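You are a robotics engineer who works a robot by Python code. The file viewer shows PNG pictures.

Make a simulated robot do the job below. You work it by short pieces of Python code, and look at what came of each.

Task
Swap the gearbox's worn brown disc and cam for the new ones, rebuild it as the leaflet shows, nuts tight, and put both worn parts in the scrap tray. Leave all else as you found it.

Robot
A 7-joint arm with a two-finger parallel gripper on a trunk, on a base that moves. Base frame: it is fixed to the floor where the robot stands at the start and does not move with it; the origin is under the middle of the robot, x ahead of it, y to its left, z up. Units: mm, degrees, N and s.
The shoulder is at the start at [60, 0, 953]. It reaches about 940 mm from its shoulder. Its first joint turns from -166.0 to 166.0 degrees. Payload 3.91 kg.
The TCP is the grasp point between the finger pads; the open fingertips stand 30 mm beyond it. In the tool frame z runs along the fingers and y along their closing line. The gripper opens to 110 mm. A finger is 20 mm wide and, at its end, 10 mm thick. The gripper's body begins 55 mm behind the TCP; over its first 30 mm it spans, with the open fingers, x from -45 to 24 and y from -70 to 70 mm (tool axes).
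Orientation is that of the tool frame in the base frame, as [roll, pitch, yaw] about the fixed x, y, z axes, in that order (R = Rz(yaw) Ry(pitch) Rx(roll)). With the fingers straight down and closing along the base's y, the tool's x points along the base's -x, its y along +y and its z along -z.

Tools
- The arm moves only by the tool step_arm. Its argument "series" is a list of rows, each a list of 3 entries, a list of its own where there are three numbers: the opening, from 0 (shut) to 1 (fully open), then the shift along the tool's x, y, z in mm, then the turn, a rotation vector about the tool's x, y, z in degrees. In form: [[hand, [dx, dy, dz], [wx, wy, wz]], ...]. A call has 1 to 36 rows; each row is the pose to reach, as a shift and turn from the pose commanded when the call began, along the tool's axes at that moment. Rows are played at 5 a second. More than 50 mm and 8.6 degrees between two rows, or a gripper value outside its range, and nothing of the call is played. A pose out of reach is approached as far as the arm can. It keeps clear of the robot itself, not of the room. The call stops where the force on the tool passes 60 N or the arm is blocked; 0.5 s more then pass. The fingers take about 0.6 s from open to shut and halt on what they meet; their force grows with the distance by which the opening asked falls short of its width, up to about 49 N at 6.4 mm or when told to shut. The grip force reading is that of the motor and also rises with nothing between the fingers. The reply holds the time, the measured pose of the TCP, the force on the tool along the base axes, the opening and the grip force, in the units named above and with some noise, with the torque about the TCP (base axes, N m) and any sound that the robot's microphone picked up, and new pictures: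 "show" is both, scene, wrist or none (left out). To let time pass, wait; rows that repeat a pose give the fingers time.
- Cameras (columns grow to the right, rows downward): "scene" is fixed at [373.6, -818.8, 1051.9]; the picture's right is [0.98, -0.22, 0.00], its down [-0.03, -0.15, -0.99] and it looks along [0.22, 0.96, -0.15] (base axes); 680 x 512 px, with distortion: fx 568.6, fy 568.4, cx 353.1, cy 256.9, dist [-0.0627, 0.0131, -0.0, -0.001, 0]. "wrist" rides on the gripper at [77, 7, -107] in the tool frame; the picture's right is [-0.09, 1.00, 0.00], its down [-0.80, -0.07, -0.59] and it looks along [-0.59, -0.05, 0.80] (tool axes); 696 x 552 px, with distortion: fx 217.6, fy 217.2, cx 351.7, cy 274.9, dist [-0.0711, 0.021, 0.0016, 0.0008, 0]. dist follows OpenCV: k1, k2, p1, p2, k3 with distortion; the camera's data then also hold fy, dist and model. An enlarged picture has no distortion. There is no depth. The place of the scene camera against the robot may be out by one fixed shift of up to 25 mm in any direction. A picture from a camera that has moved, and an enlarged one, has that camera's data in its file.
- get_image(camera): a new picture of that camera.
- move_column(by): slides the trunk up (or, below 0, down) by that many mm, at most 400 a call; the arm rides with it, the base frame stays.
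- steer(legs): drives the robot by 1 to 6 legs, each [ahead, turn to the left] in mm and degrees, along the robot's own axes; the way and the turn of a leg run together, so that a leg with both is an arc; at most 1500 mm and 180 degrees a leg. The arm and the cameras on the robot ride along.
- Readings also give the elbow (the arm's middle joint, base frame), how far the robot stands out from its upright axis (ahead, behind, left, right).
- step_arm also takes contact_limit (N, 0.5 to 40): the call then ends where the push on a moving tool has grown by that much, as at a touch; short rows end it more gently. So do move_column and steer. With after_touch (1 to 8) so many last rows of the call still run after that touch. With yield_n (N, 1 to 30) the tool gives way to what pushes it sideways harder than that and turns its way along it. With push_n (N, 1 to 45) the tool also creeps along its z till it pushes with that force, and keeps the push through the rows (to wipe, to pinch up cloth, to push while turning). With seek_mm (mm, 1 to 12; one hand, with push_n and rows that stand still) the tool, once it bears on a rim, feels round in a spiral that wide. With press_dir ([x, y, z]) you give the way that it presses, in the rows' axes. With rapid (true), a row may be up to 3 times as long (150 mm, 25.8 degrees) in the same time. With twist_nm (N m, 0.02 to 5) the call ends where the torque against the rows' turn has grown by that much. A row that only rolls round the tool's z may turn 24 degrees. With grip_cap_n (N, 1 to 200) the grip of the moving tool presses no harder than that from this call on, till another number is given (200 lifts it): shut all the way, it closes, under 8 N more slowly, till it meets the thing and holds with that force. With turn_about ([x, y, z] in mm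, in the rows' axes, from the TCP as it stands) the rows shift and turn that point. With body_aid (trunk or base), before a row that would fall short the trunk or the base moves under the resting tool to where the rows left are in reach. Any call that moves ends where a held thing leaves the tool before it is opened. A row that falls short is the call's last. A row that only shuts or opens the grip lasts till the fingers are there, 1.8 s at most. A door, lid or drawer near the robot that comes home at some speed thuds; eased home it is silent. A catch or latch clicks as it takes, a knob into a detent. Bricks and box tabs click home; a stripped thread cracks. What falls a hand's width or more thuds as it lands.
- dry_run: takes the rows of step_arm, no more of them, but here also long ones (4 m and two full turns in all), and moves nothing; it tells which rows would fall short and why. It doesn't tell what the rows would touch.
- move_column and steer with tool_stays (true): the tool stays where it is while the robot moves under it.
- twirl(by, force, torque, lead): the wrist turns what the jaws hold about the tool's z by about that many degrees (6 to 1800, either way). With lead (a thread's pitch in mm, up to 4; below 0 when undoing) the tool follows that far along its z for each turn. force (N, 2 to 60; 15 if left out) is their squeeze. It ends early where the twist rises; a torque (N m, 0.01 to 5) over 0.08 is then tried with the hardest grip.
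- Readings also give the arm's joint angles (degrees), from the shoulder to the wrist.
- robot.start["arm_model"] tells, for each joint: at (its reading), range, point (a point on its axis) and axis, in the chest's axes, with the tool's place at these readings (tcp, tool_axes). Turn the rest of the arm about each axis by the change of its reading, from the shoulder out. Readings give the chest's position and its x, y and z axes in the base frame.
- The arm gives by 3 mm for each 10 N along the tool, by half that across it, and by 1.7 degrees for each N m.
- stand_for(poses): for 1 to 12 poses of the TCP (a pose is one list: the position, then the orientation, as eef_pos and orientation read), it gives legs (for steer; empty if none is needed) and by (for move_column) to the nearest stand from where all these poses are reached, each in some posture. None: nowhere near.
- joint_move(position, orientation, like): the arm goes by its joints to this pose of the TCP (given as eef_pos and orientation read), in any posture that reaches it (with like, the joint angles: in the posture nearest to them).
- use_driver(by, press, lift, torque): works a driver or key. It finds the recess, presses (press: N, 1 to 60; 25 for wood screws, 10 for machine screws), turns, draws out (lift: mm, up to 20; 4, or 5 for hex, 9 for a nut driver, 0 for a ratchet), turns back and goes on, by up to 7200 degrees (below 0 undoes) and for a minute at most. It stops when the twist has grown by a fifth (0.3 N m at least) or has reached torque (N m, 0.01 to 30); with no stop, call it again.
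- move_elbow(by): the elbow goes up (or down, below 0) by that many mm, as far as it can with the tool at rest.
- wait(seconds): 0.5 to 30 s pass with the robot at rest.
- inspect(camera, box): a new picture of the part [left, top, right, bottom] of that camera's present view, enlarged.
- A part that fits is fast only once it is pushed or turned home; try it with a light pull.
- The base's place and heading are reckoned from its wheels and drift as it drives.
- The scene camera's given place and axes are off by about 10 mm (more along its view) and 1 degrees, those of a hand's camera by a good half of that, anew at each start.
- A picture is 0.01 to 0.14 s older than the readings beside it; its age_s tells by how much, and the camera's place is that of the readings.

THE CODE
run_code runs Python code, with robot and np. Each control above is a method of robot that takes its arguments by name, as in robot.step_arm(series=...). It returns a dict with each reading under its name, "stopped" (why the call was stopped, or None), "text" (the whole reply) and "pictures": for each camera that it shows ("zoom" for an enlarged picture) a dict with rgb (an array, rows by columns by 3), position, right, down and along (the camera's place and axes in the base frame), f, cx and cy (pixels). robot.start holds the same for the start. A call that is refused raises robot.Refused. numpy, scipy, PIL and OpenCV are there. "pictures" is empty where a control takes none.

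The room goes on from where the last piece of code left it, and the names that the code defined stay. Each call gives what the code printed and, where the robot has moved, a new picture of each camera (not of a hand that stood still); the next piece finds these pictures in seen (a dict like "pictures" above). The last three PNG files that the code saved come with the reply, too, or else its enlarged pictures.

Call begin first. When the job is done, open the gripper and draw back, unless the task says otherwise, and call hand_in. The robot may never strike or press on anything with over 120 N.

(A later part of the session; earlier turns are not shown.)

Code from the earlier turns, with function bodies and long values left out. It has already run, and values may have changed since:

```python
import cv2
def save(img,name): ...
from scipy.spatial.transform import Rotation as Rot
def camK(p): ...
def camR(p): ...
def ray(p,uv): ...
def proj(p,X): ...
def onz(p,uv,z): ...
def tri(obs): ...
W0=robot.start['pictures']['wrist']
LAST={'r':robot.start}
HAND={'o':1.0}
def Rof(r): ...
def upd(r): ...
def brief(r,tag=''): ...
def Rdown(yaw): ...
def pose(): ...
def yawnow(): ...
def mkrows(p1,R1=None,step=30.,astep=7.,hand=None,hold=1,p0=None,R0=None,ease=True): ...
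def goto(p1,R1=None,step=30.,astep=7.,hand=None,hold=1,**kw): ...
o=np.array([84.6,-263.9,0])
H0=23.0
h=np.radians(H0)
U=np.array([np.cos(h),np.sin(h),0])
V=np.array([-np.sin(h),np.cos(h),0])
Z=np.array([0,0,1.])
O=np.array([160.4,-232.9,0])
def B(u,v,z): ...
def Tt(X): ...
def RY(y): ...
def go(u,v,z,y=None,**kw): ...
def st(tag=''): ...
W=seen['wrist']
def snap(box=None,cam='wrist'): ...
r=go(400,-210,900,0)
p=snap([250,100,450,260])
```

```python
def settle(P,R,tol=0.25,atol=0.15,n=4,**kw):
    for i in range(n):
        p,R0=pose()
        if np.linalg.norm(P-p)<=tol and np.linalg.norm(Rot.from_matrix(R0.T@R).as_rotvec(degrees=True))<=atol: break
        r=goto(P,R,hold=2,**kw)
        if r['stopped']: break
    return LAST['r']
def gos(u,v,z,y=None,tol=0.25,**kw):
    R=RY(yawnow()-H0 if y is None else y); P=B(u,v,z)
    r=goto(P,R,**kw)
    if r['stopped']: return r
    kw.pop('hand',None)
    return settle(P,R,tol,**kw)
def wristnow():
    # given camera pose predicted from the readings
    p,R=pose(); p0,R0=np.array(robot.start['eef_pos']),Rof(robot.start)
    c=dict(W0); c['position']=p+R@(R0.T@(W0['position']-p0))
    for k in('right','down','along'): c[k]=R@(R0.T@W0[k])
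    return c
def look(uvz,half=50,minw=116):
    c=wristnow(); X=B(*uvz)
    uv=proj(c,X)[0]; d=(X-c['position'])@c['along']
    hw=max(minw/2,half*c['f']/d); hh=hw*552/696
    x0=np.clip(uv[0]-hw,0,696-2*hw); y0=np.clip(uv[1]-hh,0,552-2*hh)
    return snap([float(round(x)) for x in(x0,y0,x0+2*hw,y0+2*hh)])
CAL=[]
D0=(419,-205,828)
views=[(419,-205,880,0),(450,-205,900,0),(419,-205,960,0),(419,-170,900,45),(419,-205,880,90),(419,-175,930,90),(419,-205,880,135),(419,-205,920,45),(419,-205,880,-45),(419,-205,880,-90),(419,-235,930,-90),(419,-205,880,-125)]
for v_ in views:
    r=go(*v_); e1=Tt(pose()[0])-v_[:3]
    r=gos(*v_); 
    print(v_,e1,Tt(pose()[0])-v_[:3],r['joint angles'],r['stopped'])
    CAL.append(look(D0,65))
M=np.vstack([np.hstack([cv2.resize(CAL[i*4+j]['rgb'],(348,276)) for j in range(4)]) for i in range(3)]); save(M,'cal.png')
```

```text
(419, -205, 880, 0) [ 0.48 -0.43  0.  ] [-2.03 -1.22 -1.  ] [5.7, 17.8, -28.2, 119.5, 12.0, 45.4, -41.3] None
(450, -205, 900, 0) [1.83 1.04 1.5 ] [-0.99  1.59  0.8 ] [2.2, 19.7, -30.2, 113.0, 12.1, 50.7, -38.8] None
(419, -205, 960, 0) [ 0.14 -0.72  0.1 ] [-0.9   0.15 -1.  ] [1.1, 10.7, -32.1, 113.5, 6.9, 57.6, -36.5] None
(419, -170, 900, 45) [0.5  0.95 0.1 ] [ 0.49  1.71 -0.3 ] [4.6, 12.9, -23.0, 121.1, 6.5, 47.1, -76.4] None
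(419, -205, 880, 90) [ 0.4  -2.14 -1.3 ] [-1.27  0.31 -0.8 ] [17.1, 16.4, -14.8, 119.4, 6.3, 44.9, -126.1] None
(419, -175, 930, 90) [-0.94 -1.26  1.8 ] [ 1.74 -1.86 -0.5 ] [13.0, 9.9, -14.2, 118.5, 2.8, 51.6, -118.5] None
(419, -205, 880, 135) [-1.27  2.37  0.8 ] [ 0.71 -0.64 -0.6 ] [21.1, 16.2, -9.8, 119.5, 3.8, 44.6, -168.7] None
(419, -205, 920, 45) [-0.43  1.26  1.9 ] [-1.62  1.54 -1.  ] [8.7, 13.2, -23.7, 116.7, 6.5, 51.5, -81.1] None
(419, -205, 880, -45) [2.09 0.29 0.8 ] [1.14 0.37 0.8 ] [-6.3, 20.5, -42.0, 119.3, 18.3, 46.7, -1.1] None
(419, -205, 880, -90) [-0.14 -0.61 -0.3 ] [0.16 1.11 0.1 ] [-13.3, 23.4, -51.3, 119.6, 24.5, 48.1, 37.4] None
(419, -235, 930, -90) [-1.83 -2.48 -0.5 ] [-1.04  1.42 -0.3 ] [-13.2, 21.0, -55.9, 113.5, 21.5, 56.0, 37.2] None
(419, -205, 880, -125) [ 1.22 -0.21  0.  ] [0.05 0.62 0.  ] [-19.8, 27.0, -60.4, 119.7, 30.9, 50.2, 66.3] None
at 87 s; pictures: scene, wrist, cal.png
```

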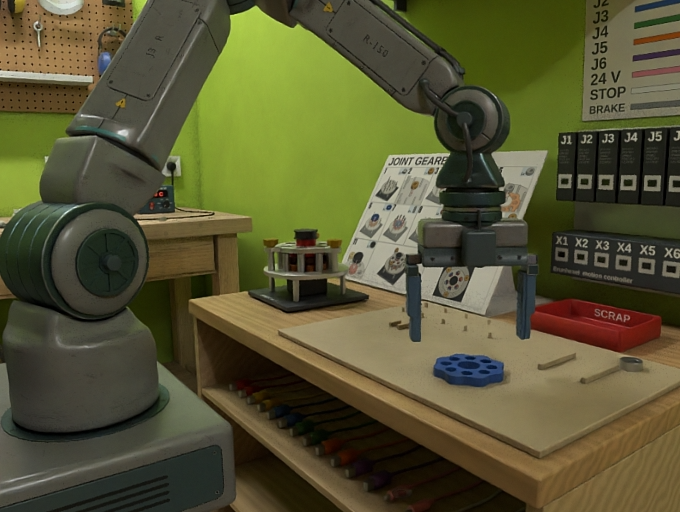

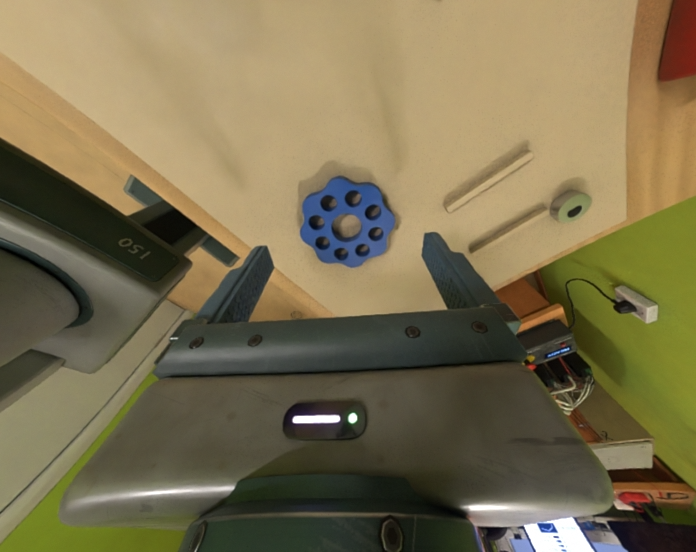

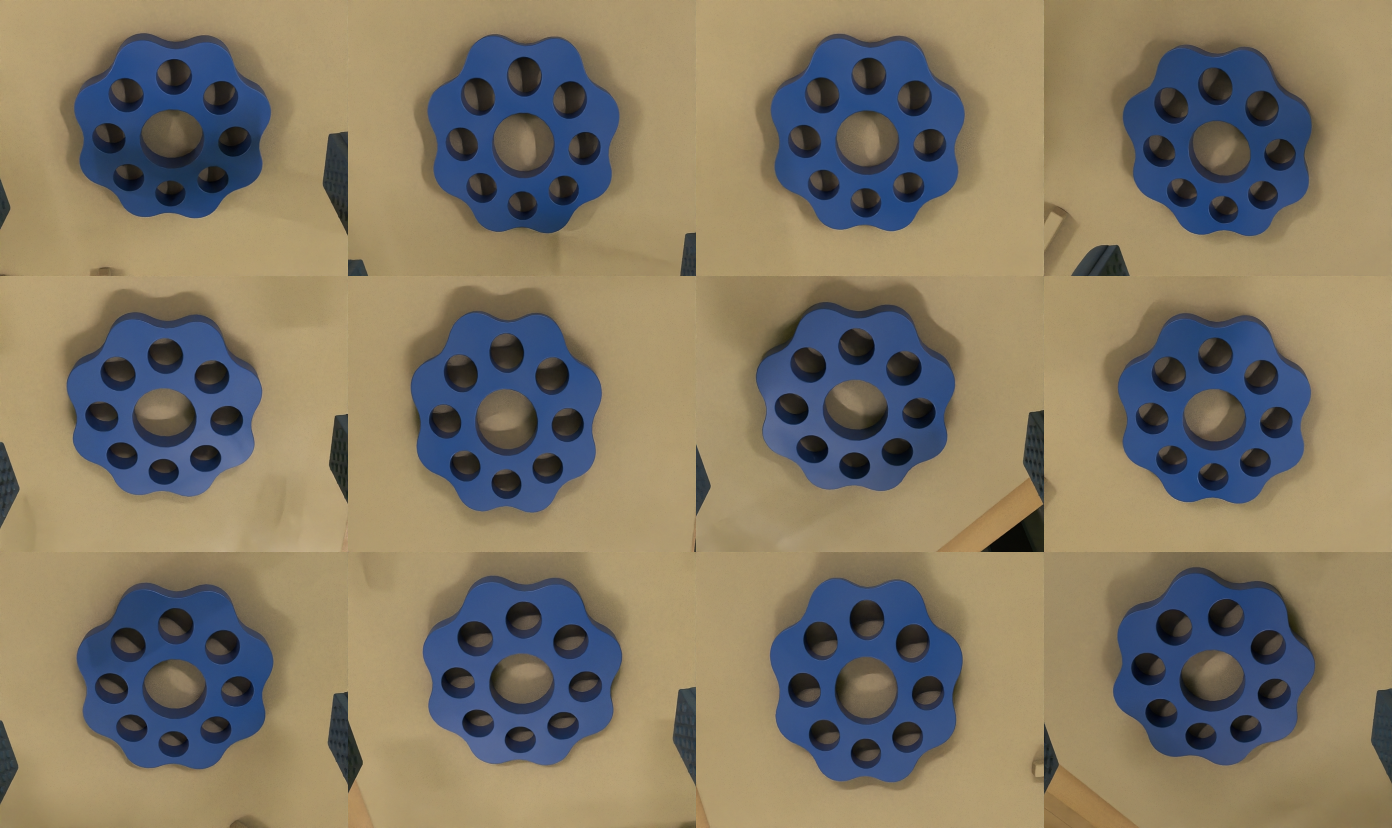

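```python
r=go(419,-205,900,0); st()
for i in range(3):
    r=upd(robot.wait(seconds=0.5)); print(Tt(pose()[0]),r['orientation'],r['chest position'],r['robot x, y, heading'])
def rel(d,w=(0,0,0),n=1,hold=1,**kw):
    # shift d in table axes, turn w in table axes, from the commanded pose
    R=pose()[1]; M=np.array([U,V,Z]).T
    dd=R.T@(M@np.array(d,float)); ww=R.T@(M@np.array(w,float))
    rows=[[HAND['o'],[float(x) for x in dd*(i+1)/n],[float(x) for x in ww*(i+1)/n]] for i in range(n)]
    return upd(robot.step_arm(series=rows+[rows[-1]]*hold,**kw))
p0=Tt(pose()[0]); c=np.zeros(3)
for d in [(0,0,0),(0,0,0),(.5,0,0),(.5,0,0),(.5,0,0),(.5,0,0),(-.5,0,0),(-.5,0,0),(-.5,0,0),(-.5,0,0),(0,1,0),(0,1,0),(0,-1,0),(0,-1,0),(0,0,1),(0,0,1),(0,0,-1),(0,0,-1)]:
    r=rel(d); c+=d; a=Tt(pose()[0])-p0
    r=upd(robot.wait(seconds=0.5))
    print(c,a,Tt(pose()[0])-p0,r['orientation'],r['chest position'],r['joint angles'])
```

```text
t 90.9 uvz [ 419.33 -204.5   901.4 ] yaw -0.3 tilt [0.1 0.1] F [ 0.63 -0.81  0.7 ] T [0.02, 0.01, -0.01] w 109.9 g 0.0 J [0.0, 16.5, -34.4, 118.1, 12.5, 48.9, -41.3] stop: None
   !! joints allow a turn about the tool's z of: [260.0, -140.0]
[ 419.33 -204.5   901.3 ] [179.9, 0.1, -157.3] [160.1, -232.9, 953.1] [163.4, -235.6, 23.0]
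[ 419.33 -204.5   901.3 ] [179.9, 0.1, -157.3] [160.1, -232.9, 953.1] [163.4, -235.6, 23.0]
[ 419.33 -204.5   901.3 ] [179.9, 0.1, -157.3] [160.1, -232.9, 953.1] [163.4, -235.6, 23.0]
[0. 0. 0.] [0. 0. 0.] [0. 0. 0.] [179.9, 0.1, -157.3] [160.1, -232.9, 953.1] [0.1, 16.5, -34.4, 118.0, 12.5, 48.9, -41.3]
[0. 0. 0.] [0. 0. 0.] [0. 0. 0.] [179.9, 0.1, -157.3] [160.1, -232.9, 953.1] [0.1, 16.5, -34.4, 118.0, 12.5, 48.9, -41.3]
[0.5 0.  0. ] [0. 0. 0.] [0. 0. 0.] [179.9, 0.1, -157.3] [160.1, -232.9, 953.1] [0.1, 16.5, -34.4, 118.0, 12.5, 48.9, -41.3]
[1. 0. 0.] [-0.51 -1.96  0.6 ] [-0.51 -1.96  0.5 ] [179.9, 0.1, -157.3] [160.2, -232.9, 953.1] [0.1, 16.6, -34.3, 117.9, 12.6, 48.9, -41.4]
[1.5 0.  0. ] [-0.6  -1.92  0.5 ] [-0.6  -1.92  0.5 ] [179.9, 0.1, -157.3] [160.1, -232.9, 953.1] [0.1, 16.6, -34.3, 117.9, 12.6, 48.9, -41.4]
[2. 0. 0.] [ 1.82 -1.1  -0.6 ] [ 1.78 -1.19 -0.6 ] [179.9, 0.1, -157.3] [160.1, -232.9, 953.1] [0.0, 16.6, -34.3, 117.8, 12.6, 48.9, -41.2]
[1.5 0.  0. ] [ 1.78 -1.19 -0.6 ] [ 1.78 -1.19 -0.6 ] [179.9, 0.1, -157.3] [160.1, -232.9, 953.1] [0.0, 16.6, -34.3, 117.8, 12.6, 48.9, -41.2]
[1. 0. 0.] [ 1.5  -1.07 -2.5 ] [ 1.45 -0.94 -2.5 ] [179.9, 0.1, -157.3] [160.1, -232.9, 953.1] [0.2, 16.7, -34.3, 117.9, 12.7, 48.8, -41.4]
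[0.5 0.  0. ] [-0.09  0.04 -1.2 ] [ 0.   0.  -1.1] [179.9, 0.1, -157.3] [160.2, -232.9, 953.1] [0.1, 16.6, -34.3, 118.1, 12.6, 48.7, -41.4]
[0. 0. 0.] [ 0.   0.  -1.1] [ 0.   0.  -1.1] [179.9, 0.1, -157.3] [160.1, -232.9, 953.1] [0.1, 16.6, -34.3, 118.1, 12.6, 48.7, -41.4]
[0. 1. 0.] [ 0.   0.  -1.1] [ 0.   0.  -1.1] [179.9, 0.1, -157.3] [160.1, -232.9, 953.1] [0.1, 16.6, -34.3, 118.1, 12.6, 48.7, -41.4]
[0. 2. 0.] [-0.49  0.64 -1.9 ] [-0.49  0.64 -1.9 ] [179.9, 0.1, -157.3] [160.1, -232.9, 953.1] [0.0, 16.5, -34.2, 118.3, 12.5, 48.6, -41.1]
[0. 1. 0.] [-0.29 -0.42 -0.3 ] [-0.2  -0.46 -0.2 ] [179.9, 0.1, -157.3] [160.2, -232.9, 953.1] [0.0, 16.4, -34.3, 118.2, 12.4, 48.7, -41.2]
[0. 0. 0.] [ 0.43 -1.81 -0.2 ] [ 0.47 -1.72 -0.2 ] [179.9, 0.1, -157.3] [160.2, -232.9, 953.1] [0.1, 16.5, -34.3, 118.1, 12.5, 48.8, -41.3]
[0. 0. 1.] [-0.95 -1.22  0.5 ] [-0.82 -1.17  0.5 ] [179.9, 0.1, -157.3] [160.2, -232.9, 953.1] [0.1, 16.3, -34.4, 118.0, 12.3, 49.1, -41.3]
[0. 0. 2.] [-0.82 -1.17  0.5 ] [-0.82 -1.17  0.5 ] [179.9, 0.1, -157.3] [160.1, -232.9, 953.1] [0.1, 16.3, -34.4, 118.0, 12.3, 49.1, -41.3]
[0. 0. 1.] [-0.82 -1.17  0.5 ] [-0.82 -1.17  0.5 ] [179.9, 0.1, -157.3] [160.1, -232.9, 953.1] [0.1, 16.3, -34.4, 118.0, 12.3, 49.1, -41.3]
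[0. 0. 0.] [-0.98 -1.54 -0.2 ] [-1.03 -1.41 -0.5 ] [179.9, 0.1, -157.3] [160.2, -232.9, 953.1] [0.2, 16.5, -34.3, 118.1, 12.5, 48.8, -41.4]
at 111 s; pictures: scene, wrist
```

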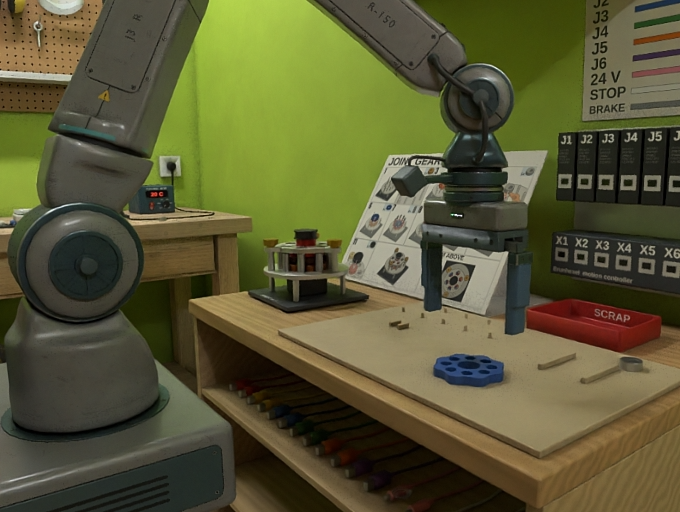

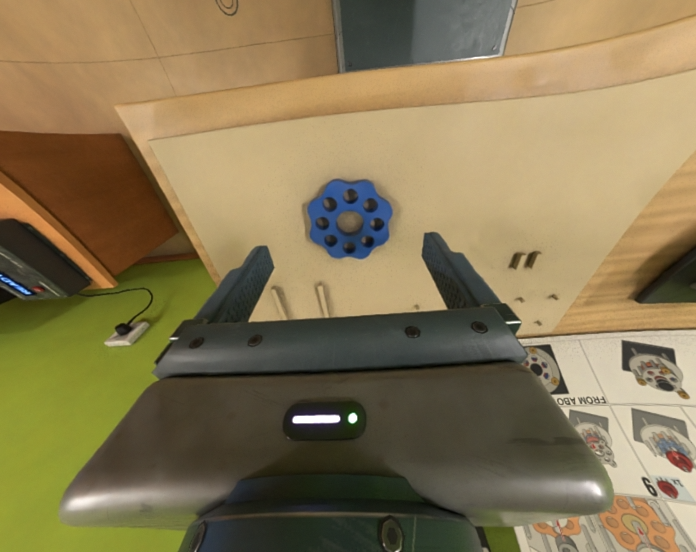

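```python
p0=Tt(pose()[0]); c=0
for by in [-5,-5,-1,-1,-0.5,-0.5,3,10]:
    r=upd(robot.move_column(by=by)); c+=by
    print(c,Tt(pose()[0])-p0,r['clock'],r['orientation'],r['chest position'],r['joint angles'])
for by in [-10,-2,12]:
    r=upd(robot.move_column(by=by,contact_limit=3)); c+=by
    print(c,Tt(pose()[0])-p0,r['clock'],r['orientation'],r['chest position'],r['joint angles'])
print(r['text'])
for hnd in (0.5,0.3,1.0):
    HAND['o']=hnd; r=rel((0,0,0)); print(hnd,Tt(pose()[0])-p0,r['clock'],r['width'])
```

```text
-5 [ 0.17  0.15 -5.4 ] 111.4 [179.9, 0.1, -157.3] [160.4, -232.6, 948.0] [0.7, 16.4, -33.8, 118.1, 12.2, 48.8, -41.2]
-10 [  0.    -0.76 -10.5 ] 112.0 [179.9, 0.1, -157.3] [160.2, -232.1, 943.3] [0.7, 16.5, -33.7, 118.1, 12.3, 48.7, -41.2]
-11 [  0.91  -0.17 -11.9 ] 112.6 [179.9, 0.1, -157.3] [160.3, -232.0, 943.4] [0.8, 16.7, -33.6, 118.2, 12.4, 48.5, -41.4]
-12 [  0.81  -0.13 -12.4 ] 113.2 [179.9, 0.1, -157.3] [160.3, -232.0, 943.4] [0.9, 16.8, -33.6, 118.3, 12.5, 48.3, -41.4]
-12.5 [  0.67   0.04 -12.2 ] 113.8 [179.9, 0.1, -157.3] [159.8, -232.9, 940.8] [0.3, 16.5, -34.1, 118.1, 12.5, 48.8, -41.4]
-13.0 [  0.77  -1.52 -12.2 ] 114.4 [179.9, 0.1, -157.3] [159.9, -232.9, 940.9] [0.4, 16.7, -34.1, 118.1, 12.6, 48.6, -41.5]
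-10.0 [  1.7    1.45 -11.9 ] 115.0 [179.9, 0.1, -157.3] [159.8, -232.9, 940.9] [0.3, 16.3, -34.2, 117.9, 12.3, 49.1, -41.2]
0.0 [ 1.38 -0.59 -0.7 ] 115.6 [179.9, 0.1, -157.3] [160.2, -231.8, 951.6] [0.6, 16.4, -33.8, 118.0, 12.2, 48.8, -41.1]
-10.0 [ 0.8  -0.67 -9.8 ] 116.8 [179.9, 0.1, -157.3] [159.7, -232.6, 943.6] [0.6, 16.5, -33.8, 118.1, 12.4, 48.7, -41.3]
-12.0 [  0.4   -1.36 -13.1 ] 117.5 [179.9, 0.1, -157.3] [159.8, -232.6, 943.7] [0.8, 16.8, -33.7, 118.2, 12.6, 48.3, -41.5]
0.0 [0.08 0.18 0.3 ] 118.8 [179.9, 0.1, -157.3] [160.3, -233.4, 952.6] [0.3, 16.3, -34.1, 118.0, 12.2, 49.1, -41.1]
clock: 118.8
eef_pos: [625.9, -258.8, 901.1]
orientation: [179.9, 0.1, -157.3]
ft_force: [-0.3, 0.2, -1.1]
ft_torque: [-0.01, 0.0, -0.02]
width: 109.9
grasp_force: 0.1
joint angles: [0.3, 16.3, -34.1, 118.0, 12.2, 49.1, -41.1]
elbow: [350.6, -176.5, 1307.1]
trunk travel left (down, up): [-398.0, 212.0]
robot x, y, heading: [163.4, -235.6, 23.0]
stands out: [478.0, 252.0, 258.0, 276.0]
chest position: [160.3, -233.4, 952.6]
chest axes: [[0.9205, 0.3908, 0.0], [-0.3908, 0.9205, 0.0], [0.0, 0.0, 1.0]]
0.5 [0.17 0.15 0.2 ] 119.8 55.1
0.3 [0.21 0.24 0.  ] 120.8 33.0
1.0 [ 0.21  0.24 -0.1 ] 121.8 110.0
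at 122 s; pictures: scene, wrist
```

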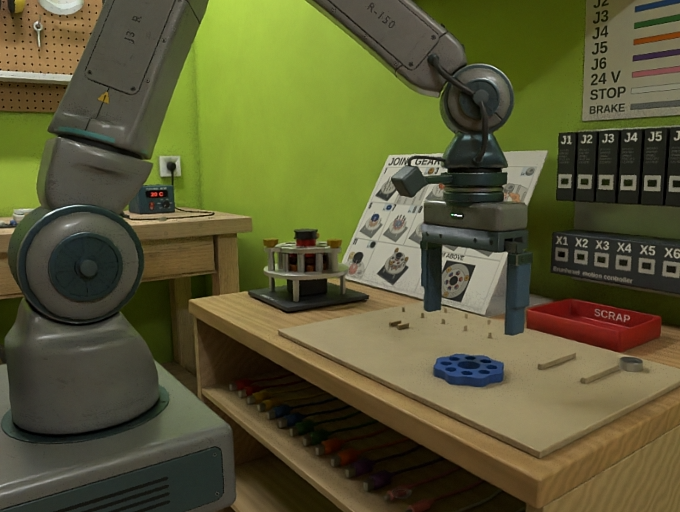

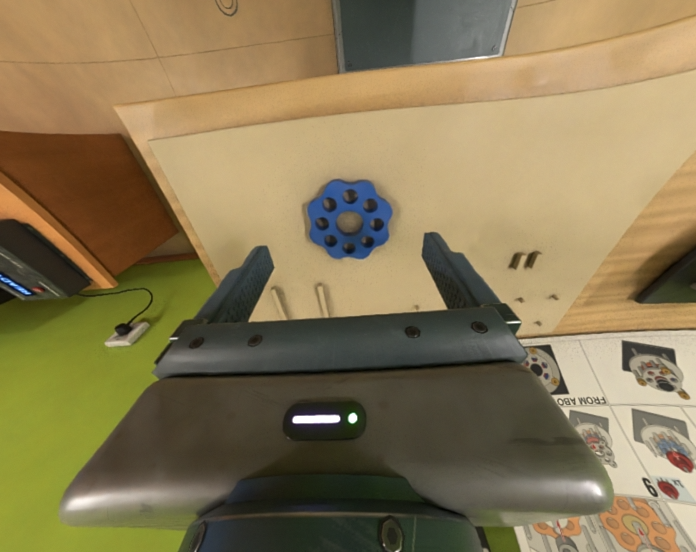

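```python
from scipy.ndimage import map_coordinates,gaussian_filter,label,center_of_mass
from scipy.optimize import least_squares
CORR=np.zeros(6)
def cc(p,corr=None):
    corr=CORR if corr is None else corr
    if p.get('cam')=='scene': return cs(p)
    R=camR(p); q=dict(p); q['position']=np.array(p['position'])+R.T@corr[:3]
    R2=Rot.from_rotvec(corr[3:],degrees=True).as_matrix()@R
    q['right'],q['down'],q['along']=R2; return q
MT=np.array([U,V,Z])
def BB(uvz): return O+np.asarray(uvz,float)@MT
def pj(q,uvz):
    X=BB(np.atleast_2d(uvz))
    if 'dist' in q: return proj(q,X)
    Xc=(X-q['position'])@camR(q).T
    return np.stack([q['f']*Xc[:,0]/Xc[:,2]+q['cx'],q.get('fy',q['f'])*Xc[:,1]/Xc[:,2]+q['cy']],-1)
def bp(q,uv,z):
    uv=np.atleast_2d(np.array(uv,float))
    if 'dist' in q: return np.array([Tt(onz(q,x,z)) for x in uv])
    v=np.c_[(uv[:,0]-q['cx'])/q['f'],(uv[:,1]-q['cy'])/q.get('fy',q['f']),np.ones(len(uv))]@camR(q)
    return Tt(q['position']+v*((z-q['position'][2])/v[:,2])[:,None])
def rect(q,c,half=50,res=0.15):
    # top view: picture right = -v, up = +u
    n=int(2*half/res); a=(np.arange(n)-(n-1)/2)*res
    vv,uu=np.meshgrid(c[1]-a,c[0]-a)
    uv=pj(q,np.c_[uu.ravel(),vv.ravel(),np.full(n*n,c[2])]).astype(np.float32).reshape(n,n,2)
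    return cv2.remap(q['rgb'],uv[...,0],uv[...,1],cv2.INTER_CUBIC)
def holes_px(p):
    im=p['rgb'].astype(float); s=gaussian_filter(im[...,2]-0.5*im[...,0],1.0)
    blue=(im[...,2]-im[...,0]>25)
    thr=0.68*np.median(s[blue]); top=(s>thr)&blue
    l,n=label(top); top=l==(np.argmax(np.bincount(l.ravel())[1:])+1)
    cs_,hh=cv2.findContours(top.astype(np.uint8),cv2.RETR_CCOMP,cv2.CHAIN_APPROX_NONE)
    return [c[:,0].astype(float) for c,k in zip(cs_,hh[0]) if k[3]>=0 and len(c)>80]
def circ(P):
    A=np.c_[2*P[:,:2],np.ones(len(P))]; x=np.linalg.lstsq(A,(P[:,:2]**2).sum(1),rcond=None)[0]
    r=np.sqrt(x[2]+x[0]**2+x[1]**2); return x[:2],r,np.std(np.linalg.norm(P[:,:2]-x[:2],axis=1))
for p in CAL:
    hs=holes_px(p); p['hs']=hs
    cs_=[circ(bp(p,h_,828)) for h_ in hs]
    big=max(cs_,key=lambda c:c[1]); sm=[c for c in cs_ if c is not big]
    print(len(hs),big[0],'%.2f'%big[1],np.mean([c[0] for c in sm],0),'%.2f %.2f'%(np.mean([c[1] for c in sm]),np.mean([np.linalg.norm(c[0]-big[0]) for c in sm])),np.array([c[2] for c in cs_]))
```

```text
7 [ 424.91 -202.08] 15.51 [ 415.45 -213.07] 6.34 26.73 [0.11 0.09 0.09 5.11 0.06 0.07 0.08]
9 [ 422.87 -207.62] 12.46 [ 422.88 -207.65] 6.41 24.23 [0.07 0.07 0.07 0.06 0.06 0.07 0.06 0.05 0.05]
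9 [ 419.99 -206.45] 12.57 [ 420.   -206.44] 6.46 24.45 [0.07 0.07 0.07 0.06 0.06 0.07 0.06 0.06 0.07]
9 [ 422.93 -206.14] 12.37 [ 422.94 -206.13] 6.33 24.07 [0.07 0.08 0.08 0.06 0.08 0.07 0.07 0.07 0.06]
9 [ 426.81 -206.15] 12.39 [ 426.81 -206.17] 6.36 24.04 [0.06 0.07 0.06 0.07 0.06 0.06 0.06 0.06 0.05]
9 [ 426.28 -201.76] 12.53 [ 426.3  -201.77] 6.44 24.32 [0.06 0.07 0.06 0.07 0.07 0.06 0.05 0.05 0.05]
9 [ 427.65 -202.53] 12.36 [ 427.64 -202.5 ] 6.39 24.02 [0.08 0.09 0.07 0.1  0.07 0.08 0.07 0.06 0.06]
9 [ 422.56 -205.44] 12.53 [ 422.54 -205.46] 6.43 24.38 [0.07 0.06 0.07 0.06 0.06 0.07 0.06 0.06 0.06]
9 [ 418.59 -202.8 ] 12.25 [ 418.6  -202.81] 6.28 23.91 [0.08 0.07 0.07 0.06 0.07 0.06 0.06 0.06 0.05]
9 [ 418.79 -199.38] 12.28 [ 418.79 -199.38] 6.30 23.90 [0.07 0.08 0.08 0.07 0.08 0.08 0.06 0.06 0.06]
9 [ 418.07 -201.69] 12.52 [ 418.07 -201.7 ] 6.45 24.34 [0.06 0.07 0.07 0.06 0.07 0.07 0.06 0.06 0.05]
9 [ 420.18 -197.61] 12.41 [ 420.16 -197.64] 6.39 24.12 [0.09 0.07 0.09 0.09 0.09 0.08 0.07 0.07 0.07]
at 122 s; pictures: none, as the robot has not moved
```

```python
good=[p for p in CAL if len(p['hs'])==9]
def disc_res(x,views,per=False):
    corr=x[:6]; cu,cv_,cz,ph,Rh,rh,rb=x[6:13]
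    C=np.array([[cu,cv_]]+[[cu+Rh*np.cos(np.radians(ph+45*k)),cv_+Rh*np.sin(np.radians(ph+45*k))] for k in range(8)])
    out=[];pv=[]
    for p in views:
        q=cc(p,corr); e=[]
        for h_ in p['hs']:
            c,r,_=circ(bp(q,h_[::4],cz)); k=np.argmin(np.linalg.norm(C-c,axis=1)); e.append(np.r_[c-C[k],r-(rb if k==0 else rh)])
        out.append(np.ravel(e)); pv.append(np.mean(e,0))
    return np.array(pv) if per else np.concatenate(out)
x0=np.r_[np.zeros(6),422.5,-203,828,0,24,6.4,12.4]
sol=least_squares(disc_res,x0,args=(good,)); print(sol.x,np.std(sol.fun)); print(disc_res(sol.x,good,True))
J=sol.jac; print(np.sqrt(np.diag(np.linalg.inv(J.T@J)))*np.std(sol.fun))
```

```text
[   7.5   -10.63    6.7     0.48    0.95   -0.29  422.57 -202.53  804.35   -7.51   25.91    6.85   13.32] 0.6015117928336309
[[ 0.92 -0.9   0.01]
 [-0.52 -0.5  -0.04]
 [-0.8  -1.37 -0.05]
 [ 0.61 -0.26  0.04]
 [-0.1   1.24 -0.02]
 [ 0.22 -0.48  0.07]
 [-0.89  1.35  0.01]
 [ 1.07  0.28 -0.05]
 [ 0.37  0.13 -0.03]
 [-0.15  0.46 -0.02]
 [-0.72  0.06  0.07]]
[ 0.69  8.13 11.42  0.17  0.22  0.18  0.07  0.07 13.7   0.27  0.13  0.07  0.19]
at 122 s; pictures: none, as the robot has not moved
```

```python
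box=[290,170,410,266]
ref=snap(box); p0=Tt(pose()[0]); c=np.zeros(3)
def meas(p):
    q=dict(ref); hs=holes_px(p); cs_=[circ(bp(q,h_,828)) for h_ in hs]
    big=max(cs_,key=lambda c:c[1]); sm=[c for c in cs_ if c is not big]
    m=np.mean([c[0] for c in cs_],0); s=np.mean([np.linalg.norm(c[0]-m) for c in sm])
    return m,s,len(hs)
m0,s0,_=meas(ref); cp=Tt(ref['position'])
for d in [(0,0,0),(.5,0,0),(.5,0,0),(.5,0,0),(.5,0,0),(-.5,0,0),(-.5,0,0),(-.5,0,0),(-.5,0,0),(0,1,0),(0,1,0),(0,-1,0),(0,-1,0),(0,.3,0),(0,.3,0),(0,-.3,0),(0,-.3,0),(0,0,1),(0,0,1),(0,0,-1),(0,0,-1)]:
    r=rel(d,hold=2); c+=d
    p=snap(box); m,s,n=meas(p)
    hgt=(cp[2]-828)*s0/s
    true=np.r_[m0-(m-cp[:2])*s0/s-cp[:2],hgt-(cp[2]-828)]
    print(c,'read',Tt(pose()[0])-p0,'cam',true,n)
```

```text
[0. 0. 0.] read [0. 0. 0.] cam [ 0.01 -0.02  0.02] 7
[0.5 0.  0. ] read [0. 0. 0.] cam [ 0.01 -0.01  0.04] 7
[1. 0. 0.] read [ 1.21  0.79 -0.3 ] cam [ 0.8  -0.59  0.03] 7
[1.5 0.  0. ] read [ 1.47  0.9  -1.3 ] cam [ 1.41  0.18 -0.11] 7
[2. 0. 0.] read [ 1.47  0.9  -1.3 ] cam [ 1.38  0.17 -0.13] 7
[1.5 0.  0. ] read [ 1.47  0.9  -1.3 ] cam [ 1.38  0.18 -0.11] 7
[1. 0. 0.] read [ 1.47  0.9  -1.3 ] cam [ 1.37  0.17 -0.12] 7
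[0.5 0.  0. ] read [ 0.43  0.25 -0.3 ] cam [ 0.82 -0.58 -0.22] 7
[0. 0. 0.] read [ 0.08 -0.58 -1.2 ] cam [ 0.03  0.03 -0.3 ] 7
[0. 1. 0.] read [-0.09  0.8  -0.7 ] cam [-0.84  0.03 -7.7 ] 8
[0. 2. 0.] read [-0.38  2.44  0.8 ] cam [-1.    1.36 -6.85] 8
[0. 1. 0.] read [-0.43  1.81 -0.3 ] cam [-1.09  1.4  -7.83] 8
[0. 0. 0.] read [-0.06 -0.41 -0.7 ] cam [-0.8  -0.48 -7.87] 8
[0.  0.3 0. ] read [-0.06 -0.41 -0.7 ] cam [-0.78 -0.45 -7.86] 8
[0.  0.6 0. ] read [-0.06 -0.41 -0.7 ] cam [-0.82 -0.43 -7.84] 8
[0.  0.3 0. ] read [-0.06 -0.41 -0.7 ] cam [-0.78 -0.44 -7.86] 8
[0. 0. 0.] read [-0.45 -1.33 -0.4 ] cam [-0.75 -0.42 -7.03] 8
[0. 0. 1.] read [0.26 0.87 1.7 ] cam [-0.65 -0.43 -6.21] 8
[0. 0. 2.] read [ 0.   -0.76  1.5 ] cam [-0.62 -0.41 -5.36] 8
[0. 0. 1.] read [-0.47  0.42  0.5 ] cam [-0.65 -0.41 -6.33] 8
[0. 0. 0.] read [-0.66 -0.26 -0.2 ] cam [-0.15 -0.17 -0.29] 7
at 137 s; pictures: scene, wrist, 215_zoom.png, 217_zoom.png, 219_zoom.png
```

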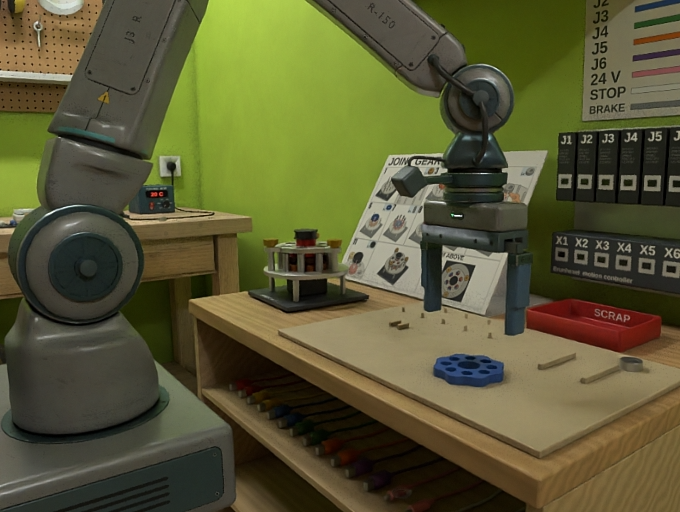

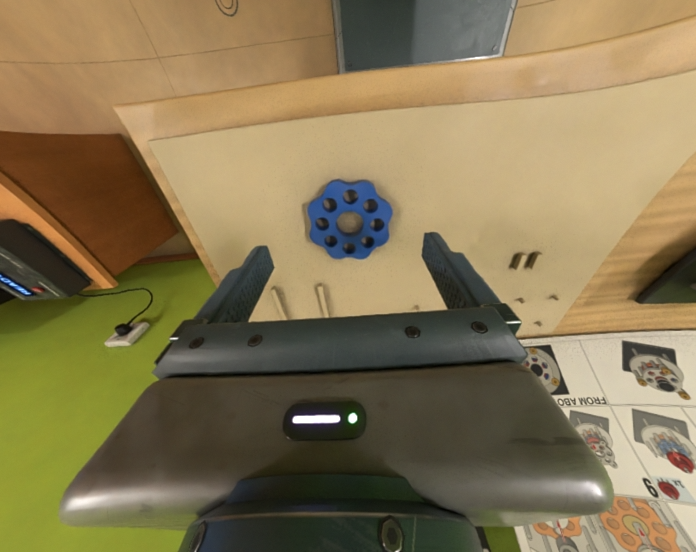

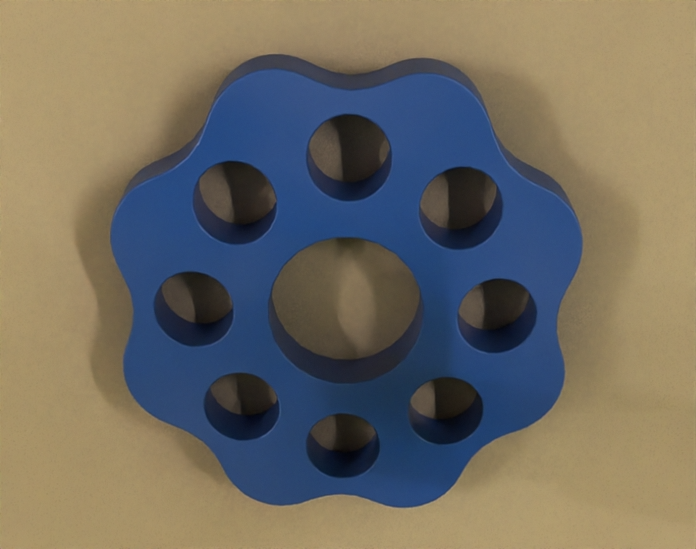

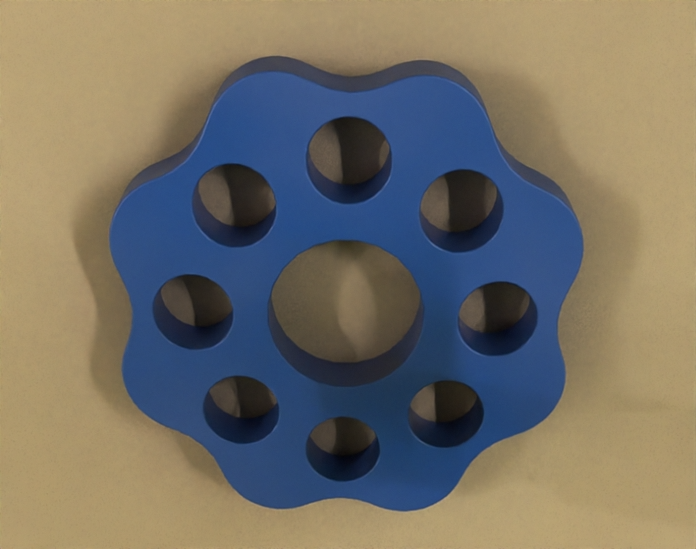

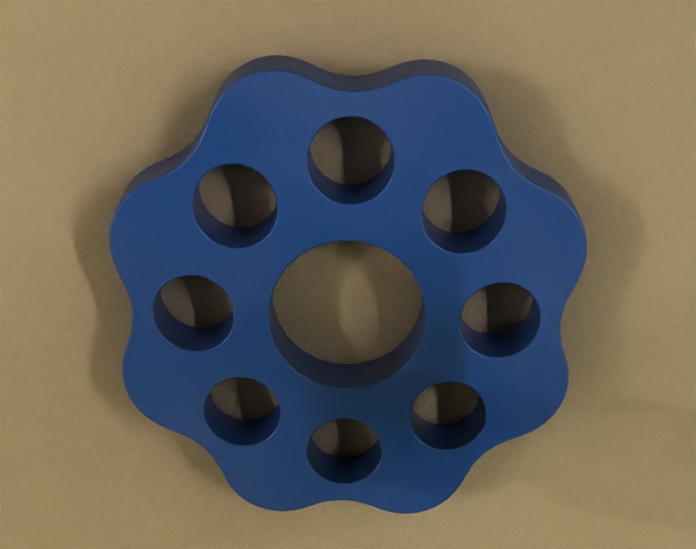

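```python
CMD={'p':pose()[0],'R':pose()[1],'n':1}
def cmd(): return CMD['p'].copy(),CMD['R'].copy()
def resync():
    CMD['p'],CMD['R']=pose(); CMD['n']=1
def play(rows,free=True,**kw):
    p,R=cmd(); r=upd(robot.step_arm(series=rows,**kw)); HAND['o']=rows[-1][0]
    if r['stopped'] or any(k in kw for k in('push_n','yield_n','seek_mm')):
        resync()
    else:
        Rn=R@Rot.from_rotvec(rows[-1][2],degrees=True).as_matrix()
        ta=np.array(kw.get('turn_about',(0,0,0)),float)
        CMD['p']=p+R@(np.array(rows[-1][1])+ta)-Rn@ta; CMD['R']=Rn
        moved=np.linalg.norm(rows[-1][1])>2 or np.linalg.norm(rows[-1][2])>2
        if free and moved and CMD['n']<1000 and np.linalg.norm(r['ft_force'])<4:
            CMD['n']+=1; k=1/CMD['n']; pm,Rm=pose()
            CMD['p']+=k*(pm-CMD['p']); CMD['R']=CMD['R']@Rot.from_rotvec(k*Rot.from_matrix(CMD['R'].T@Rm).as_rotvec()).as_matrix()
    return r
def goto(p1,R1=None,step=30.,astep=7.,hand=None,hold=1,**kw):
    if R1 is None: R1=CMD['R']
    if hand is not None: HAND['o']=hand
    for it in range(10):
        p0,R0=cmd()
        rows=mkrows(p1,R1,step,astep,None,hold,p0,R0)
        last=len(rows)<=36
        r=play(rows[:36],**kw)
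        if last or r['stopped']: break
    if r['stopped']: print('STOP',r['stopped'])
    return r
def rel(d,w=(0,0,0),n=1,hold=1,**kw):
    R=CMD['R']; dd=R.T@(MT.T@np.array(d,float)); ww=R.T@(MT.T@np.array(w,float))
    rows=[[HAND['o'],[float(x) for x in dd*(i+1)/n],[float(x) for x in ww*(i+1)/n]] for i in range(n)]
    return play(rows+[rows[-1]]*hold,**kw)
def jm(P,R,like=None):
    e=Rot.from_matrix(R).as_euler('xyz',degrees=True)
    r=upd(robot.joint_move(position=[float(x) for x in P],orientation=[float(x) for x in e],like=like or LAST['r']['joint angles']))
    if r['stopped']: print('STOP',r['stopped']); resync()
    else: CMD['p']=np.array(P,float);CMD['R']=R.copy();CMD['n']=1000
    return r
def snap(box=None,cam='wrist'):
    r=robot.inspect(camera=cam,box=box)['pictures']['zoom'] if box is not None else robot.get_image(camera=cam)['pictures'][cam]
    p=dict(r); p['tcp'],p['Rt']=pose(); p['cp'],p['cR']=cmd(); p['J']=LAST['r']['joint angles']; p['cam']=cam; p['w']=LAST['r']['width']
    return p
def edge_pts(q,P3,N3,span=1.0,chan=None,sign=0,sig=1.0,minstr=1.0):
    # P3 model points, N3 their unit normals (table frame, mm); returns pixels of the strongest edge within +-span
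    im=q['rgb'].astype(float)
    chans=[gaussian_filter(im[...,k],sig) for k in range(3)] if chan is None else [gaussian_filter(im@np.array(chan,float),sig)]
    t=np.linspace(-span,span,int(2*span/0.04)+1)
    X=P3[:,None,:]+t[None,:,None]*N3[:,None,:]
    uv=pj(q,X.reshape(-1,3)).reshape(len(P3),len(t),2)
    G=np.array([np.gradient(map_coordinates(c,[uv[...,1],uv[...,0]],order=3,mode='nearest'),t,axis=1) for c in chans])
    g=np.sqrt((G**2).sum(0)) if sign==0 else sign*G.sum(0)
    k=g.argmax(1); i=np.arange(len(P3)); s=g[i,k]
    H_,W_=im.shape[:2]; e=uv[i,k]
    ok=(k>1)&(k<len(t)-2)&(s>minstr)&(e[:,0]>2)&(e[:,0]<W_-3)&(e[:,1]>2)&(e[:,1]<H_-3)
    return e,t[k],s,ok
def ring(c,r,n=60,a0=0,a1=360):
    a=np.radians(np.linspace(a0,a1,n,endpoint=(a1-a0)<360)); N=np.c_[np.cos(a),np.sin(a),np.zeros(n)]
    return np.array(c,float)+r*N,N
def rcirc(P,c0,r0,fixr=False):
    f=lambda x: np.linalg.norm(P[:,:2]-x[:2],axis=1)-(r0 if fixr else x[2])
    s=least_squares(f,np.r_[c0[:2],r0][:2 if fixr else 3],loss='cauchy',f_scale=0.08)
    return s.x[:2],(r0 if fixr else s.x[2]),np.median(np.abs(s.fun))
def fitring(q,c,r,span=1.5,a0=0,a1=360,n=60,fixr=False,it=2,**kw):
    c=np.array(c,float)
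    for i in range(it):
        P,N=ring(c,r,n,a0,a1); e,t,s,ok=edge_pts(q,P,N,span if i==0 else min(span,0.6),**kw)
        X=bp(q,e[ok],c[2]); c2,r,m=rcirc(X,c,r,fixr); c=np.r_[c2,c[2]]
    return c,r,m,e[ok]
def disc_holes(q,c,ph,Rh=24.2,rh=6.4,rb=12.4,span=1.5,chan=(-0.5,0,1)):
    out=[fitring(q,c,rb,span,chan=chan,sign=1)]
    for k in range(8):
        a=np.radians(ph+45*k); out.append(fitring(q,np.array(c)+[Rh*np.cos(a),Rh*np.sin(a),0],rh,span,n=36,chan=chan,sign=1))
    return out
P1=B(419,-205,900)
def mdisc():
    p=snap(box); q=dict(ref); q['rgb']=p['rgb']
    hs=holes_px(p); big=max([circ(bp(q,h_,828)) for h_ in hs],key=lambda c:c[1]*(c[2]<0.5))
    o=disc_holes(q,np.r_[big[0],828],-7.5); m=np.mean([x[0] for x in o],0)[:2]; s=np.mean([np.linalg.norm(x[0][:2]-m) for x in o[1:]])
    return m,s
m0,s0=mdisc()
def truth():
    m,s=mdisc(); return np.r_[m0-(m-cp[:2])*s0/s-cp[:2],(cp[2]-828)*(s0/s-1)]
for d in [(0,0,0),(20,0,0),(-20,0,0),(0,20,0),(0,-20,0),(0,0,20)]:
    r=rel(d); r=rel(-np.array(d)); a=truth(); r=rel(d); t0=r['clock']
    r=jm(P1,RY(0)); print(d,'back by rows',a,'by joint_move',truth(),Tt(pose()[0]),r['joint angles'],r['clock']-t0)
```

```text
(0, 0, 0) back by rows [ 0.42 -0.28 -0.2 ] by joint_move [ 1.77  0.64 -2.04] [ 419.52 -205.34  898.9 ] [0.4, 16.3, -33.9, 118.0, 12.2, 49.0, -41.0] 0.5999999999999943
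numpy/_core/fromnumeric.py:3860: RuntimeWarning: Mean of empty slice.
  return _methods._mean(a, axis=axis, dtype=dtype,
numpy/_core/_methods.py:144: RuntimeWarning: invalid value encountered in scalar divide
  ret = ret.dtype.type(ret / rcount)
(20, 0, 0) back by rows [  78.79  -25.96 -178.25] by joint_move [ 1.47  0.51 -1.18] [ 419.74 -206.09  900.5 ] [2.8, 16.1, -31.1, 118.2, 11.2, 48.4, -40.1] 0.8000000000000114
(-20, 0, 0) back by rows [ 4.17  0.19 -6.41] by joint_move [ 1.46  0.43 -1.22] [ 420.42 -204.75  899.9 ] [3.2, 16.1, -30.6, 118.1, 11.0, 48.6, -39.8] 0.799999999999983
(0, 20, 0) back by rows [0.02 1.4  0.38] by joint_move [ -8.1  -15.23  -0.6 ] [ 418.56 -205.04  900.7 ] [3.6, 15.9, -30.2, 118.1, 10.8, 48.6, -39.7] 0.8000000000000114
(0, -20, 0) back by rows [ -8.25 -15.23  -2.23] by joint_move [ 1.8   0.42 -1.55] [ 418.91 -204.98  900.7 ] [3.9, 15.8, -29.7, 118.2, 10.5, 48.4, -39.4] 0.8000000000000114
(0, 0, 20) back by rows [ -5.32 -15.08  -7.7 ] by joint_move [ 0.98  1.18 -0.49] [ 418.62 -203.87  899.1 ] [4.3, 15.9, -29.2, 118.2, 10.5, 48.4, -39.3] 0.6999999999999886
at 153 s; pictures: scene, wrist, 251_zoom.png, 254_zoom.png, 257_zoom.png
```

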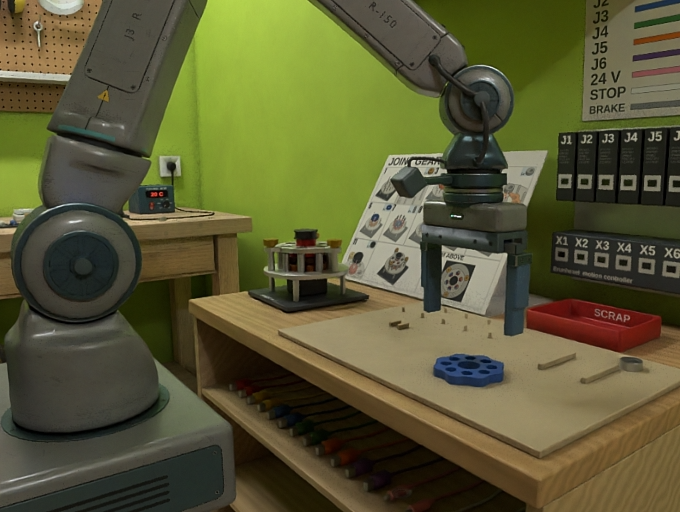

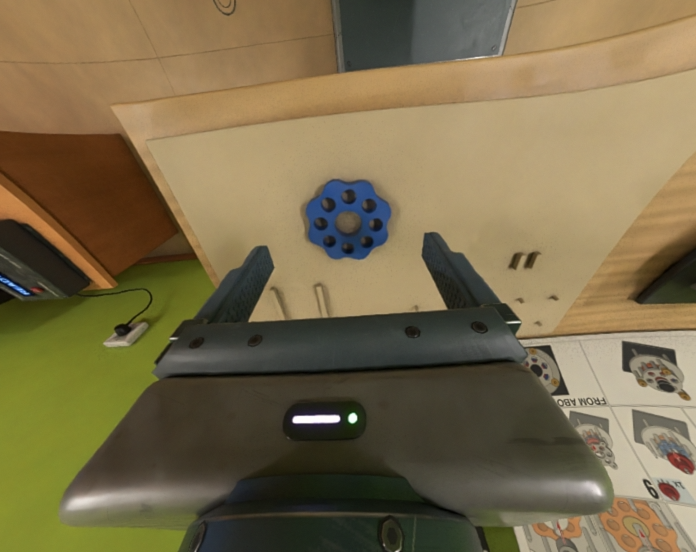

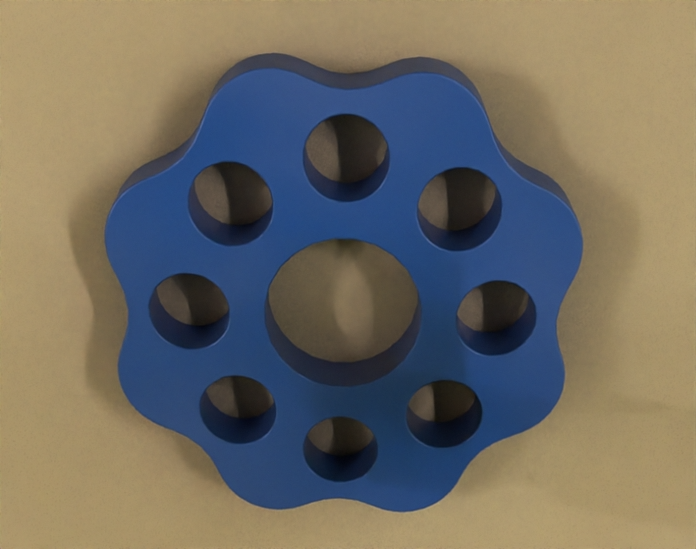

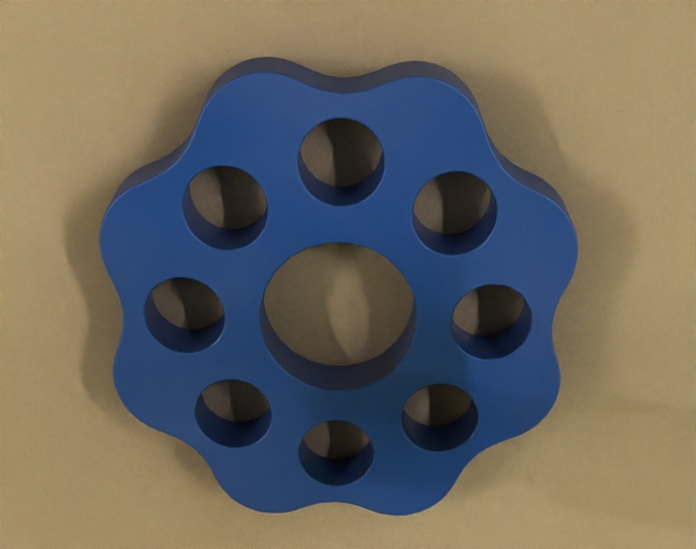

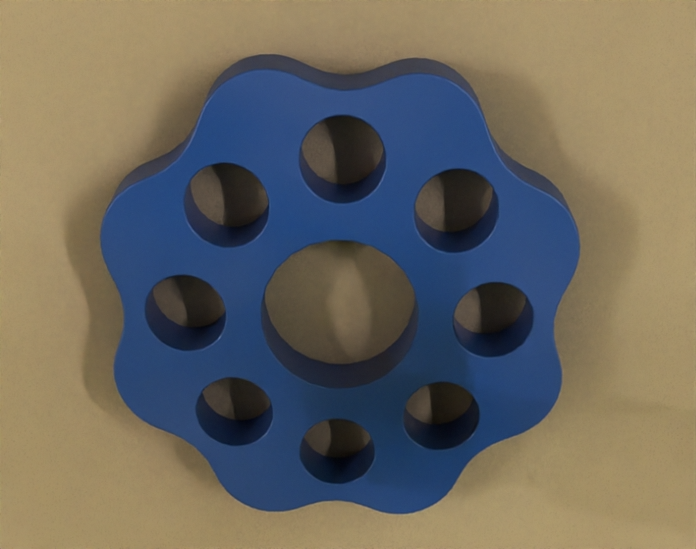

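```python
p0_,R0_=np.array(robot.start['eef_pos']),Rof(robot.start)
MOUNT0=(R0_.T@(W0['position']-p0_), camR(W0)@R0_)   # cam position in tool, rows = cam axes in tool
print(MOUNT0)
def cc(p,corr=None,pose_=None):
    corr=CORR if corr is None else corr
    P,R=(p['cp'],p['cR']) if pose_ is None else pose_
    q=dict(p); q['position']=P+R@(MOUNT0[0]+corr[:3])
    q['right'],q['down'],q['along']=Rot.from_rotvec(corr[3:6],degrees=True).as_matrix()@MOUNT0[1]@R.T
    return q
def wristnow(): return cc(dict(W0,cp=CMD['p'],cR=CMD['R']))
def Rtilt(y,tx=0,ty=0): return RY(y)@Rot.from_euler('xy',[tx,ty],degrees=True).as_matrix()
def mv(u,v,z,y=None,tx=0,ty=0,hand=None,**kw):
    y=cyaw() if y is None else y
    R=Rtilt(y,tx,ty); P=B(u,v,z)
    r=goto(P,R,hand=hand,**kw)
    if not r['stopped'] and CMD['n']<1000: r=jm(P,R)
    return r
def cyaw():
    R=CMD['R']; return (np.degrees(np.arctan2(-R[1,0],-R[0,0]))-H0+180)%360-180
D0=(422.5,-203,822)
CAL2=[]
views=[(422,-203,880,0,0,0),(455,-203,900,0,0,0),(422,-203,960,0,0,0),(390,-203,900,0,0,-20),(450,-203,900,0,0,25),(422,-175,900,0,20,0),(422,-230,900,0,-20,0),(422,-203,865,0,0,0),
(422,-170,900,45,0,0),(422,-203,870,45,0,0),(422,-203,870,90,0,0),(422,-175,930,90,0,0),(422,-175,900,90,0,25),(422,-230,900,90,0,-20),(422,-203,880,130,0,0),(422,-203,920,45,0,0),(422,-203,870,-45,0,0),(422,-203,870,-90,0,0),(422,-235,930,-90,0,0),(422,-230,900,-90,0,25),(422,-175,900,-90,0,-20),(422,-203,880,-130,0,0),(422,-203,920,-60,0,0),(422,-203,900,0,0,0)]
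for v_ in views:
    r=mv(*v_)
    print(v_,Tt(pose()[0])-v_[:3],Rot.from_matrix(CMD['R'].T@pose()[1]).as_rotvec(degrees=True),r['joint angles'],r['stopped'])
    CAL2.append(look(D0,62))
M=np.vstack([np.hstack([cv2.resize(CAL2[i*6+j]['rgb'],(232,184)) for j in range(6)]) for i in range(4)]); save(M,'cal.png')
```

```text
(array([  76.61,    8.36, -109.25]), array([[-0.09,  1.  ,  0.  ],
       [-0.8 , -0.07, -0.6 ],
       [-0.59, -0.05,  0.8 ]]))
(422, -203, 880, 0, 0, 0) [ 0.64 -0.62  1.8 ] [-0.1 -0.1  0.3] [5.0, 17.9, -28.4, 119.0, 12.0, 45.8, -40.3] None
(455, -203, 900, 0, 0, 0) [0.83 0.28 1.1 ] [-0.1 -0.   0.3] [4.1, 19.8, -27.7, 112.3, 11.9, 50.7, -37.8] None
(422, -203, 960, 0, 0, 0) [ 0.28  0.07 -0.2 ] [-0.1 -0.1  0.3] [2.9, 10.7, -29.7, 113.1, 6.4, 57.8, -35.2] None
(390, -203, 900, 0, 0, -20) [ 0.29 -0.8   0.  ] [-0.03  0.1   0.19] [11.5, 5.3, -27.5, 133.6, 31.0, 29.5, -64.0] None
(450, -203, 900, 0, 0, 25) [-1.22  1.86 -0.9 ] [-0.2  0.1  0. ] [1.4, 31.8, -29.4, 98.4, 3.0, 75.5, -31.3] None
(422, -175, 900, 0, 20, 0) [-0.47 -0.02 -1.6 ] [-0.   -0.13 -0.06] [-17.5, 13.1, -37.5, 125.7, -17.7, 38.5, -5.5] None
(422, -230, 900, 0, -20, 0) [ 1.79 -0.08  0.5 ] [-0.1   0.07 -0.19] [19.4, 24.2, -25.2, 107.7, 26.5, 67.4, -58.2] None
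(422, -203, 865, 0, 0, 0) [ 1.25 -0.45  0.8 ] [-0.2  0.1  0.1] [3.1, 20.2, -30.8, 119.5, 14.8, 44.1, -43.1] None
(422, -170, 900, 45, 0, 0) [0.25 0.54 0.9 ] [0.2 0.  0.1] [5.5, 13.1, -22.0, 120.6, 6.5, 47.3, -76.2] None
(422, -203, 870, 45, 0, 0) [-1.51 -0.04  0.8 ] [0.1 0.  0.1] [10.5, 18.2, -21.8, 119.7, 9.6, 43.7, -83.2] None
(422, -203, 870, 90, 0, 0) [-0.75 -0.04 -0.1 ] [ 0.   0.2 -0.3] [18.8, 17.5, -12.0, 119.8, 5.0, 43.2, -124.1] None
(422, -175, 930, 90, 0, 0) [-1.73 -0.68 -0.2 ] [ 0.1  0.3 -0.1] [15.5, 10.1, -11.4, 118.1, 2.2, 51.9, -118.3] None
(422, -175, 900, 90, 0, 25) [-0.12 -2.77  0.1 ] [-0.1  0.1  0. ] [0.4, 11.3, -15.0, 126.6, -33.6, 40.8, -79.4] None
(422, -230, 900, 90, 0, -20) [ 0.62 -0.78  1.1 ] [ 0.23 -0.1  -0.19] [31.9, 22.6, -9.7, 108.0, 20.8, 64.7, -142.9] None
(422, -203, 880, 130, 0, 0) [-0.44  0.16 -0.4 ] [ 0.   0.1 -0. ] [25.1, 16.3, -4.8, 119.1, 1.8, 44.6, -161.2] None
(422, -203, 920, 45, 0, 0) [ 1.21 -0.54  1.3 ] [-0.2 -0.  -0. ] [13.5, 13.3, -17.9, 116.2, 5.2, 51.4, -79.3] None
(422, -203, 870, -45, 0, 0) [0.91 0.78 1.5 ] [-0.1  0.1  0.2] [0.3, 20.0, -34.1, 119.7, 16.1, 44.7, 0.9] None
(422, -203, 870, -90, 0, 0) [1.06 1.15 1.2 ] [-0.1  0.1  0.2] [-7.5, 22.3, -43.7, 119.8, 21.7, 45.8, 40.7] None
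(422, -235, 930, -90, 0, 0) [ 0.44 -0.05  0.7 ] [-0.2  0.1 -0.1] [-6.1, 18.7, -46.8, 112.4, 16.8, 55.6, 41.3] None
(422, -230, 900, -90, 0, 25) [ 0.77 -2.47  0.7 ] [-0.1  0.  -0. ] [11.2, 29.2, -39.0, 105.9, 35.2, 75.4, 23.8] None
(422, -175, 900, -90, 0, -20) [-1.09 -0.95  0.2 ] [0.07 0.   0.19] [-36.7, 19.3, -60.9, 125.5, -2.7, 37.2, 70.5] None
(422, -203, 880, -130, 0, 0) [ 0.49 -0.45 -0.5 ] [ 0.2 -0.1 -0.1] [-15.2, 24.5, -53.5, 118.9, 26.1, 49.2, 76.5] None
(422, -203, 920, -60, 0, 0) [-0.65 -0.08 -0.7 ] [-0.  -0.4 -0.4] [-5.4, 15.3, -39.8, 116.7, 12.3, 51.8, 18.7] None
(422, -203, 900, 0, 0, 0) [-0.92  0.58 -0.3 ] [ 0.1  0.2 -0. ] [5.5, 15.7, -27.2, 117.9, 9.3, 48.5, -38.0] None
at 193 s; pictures: scene, wrist, cal.png
```

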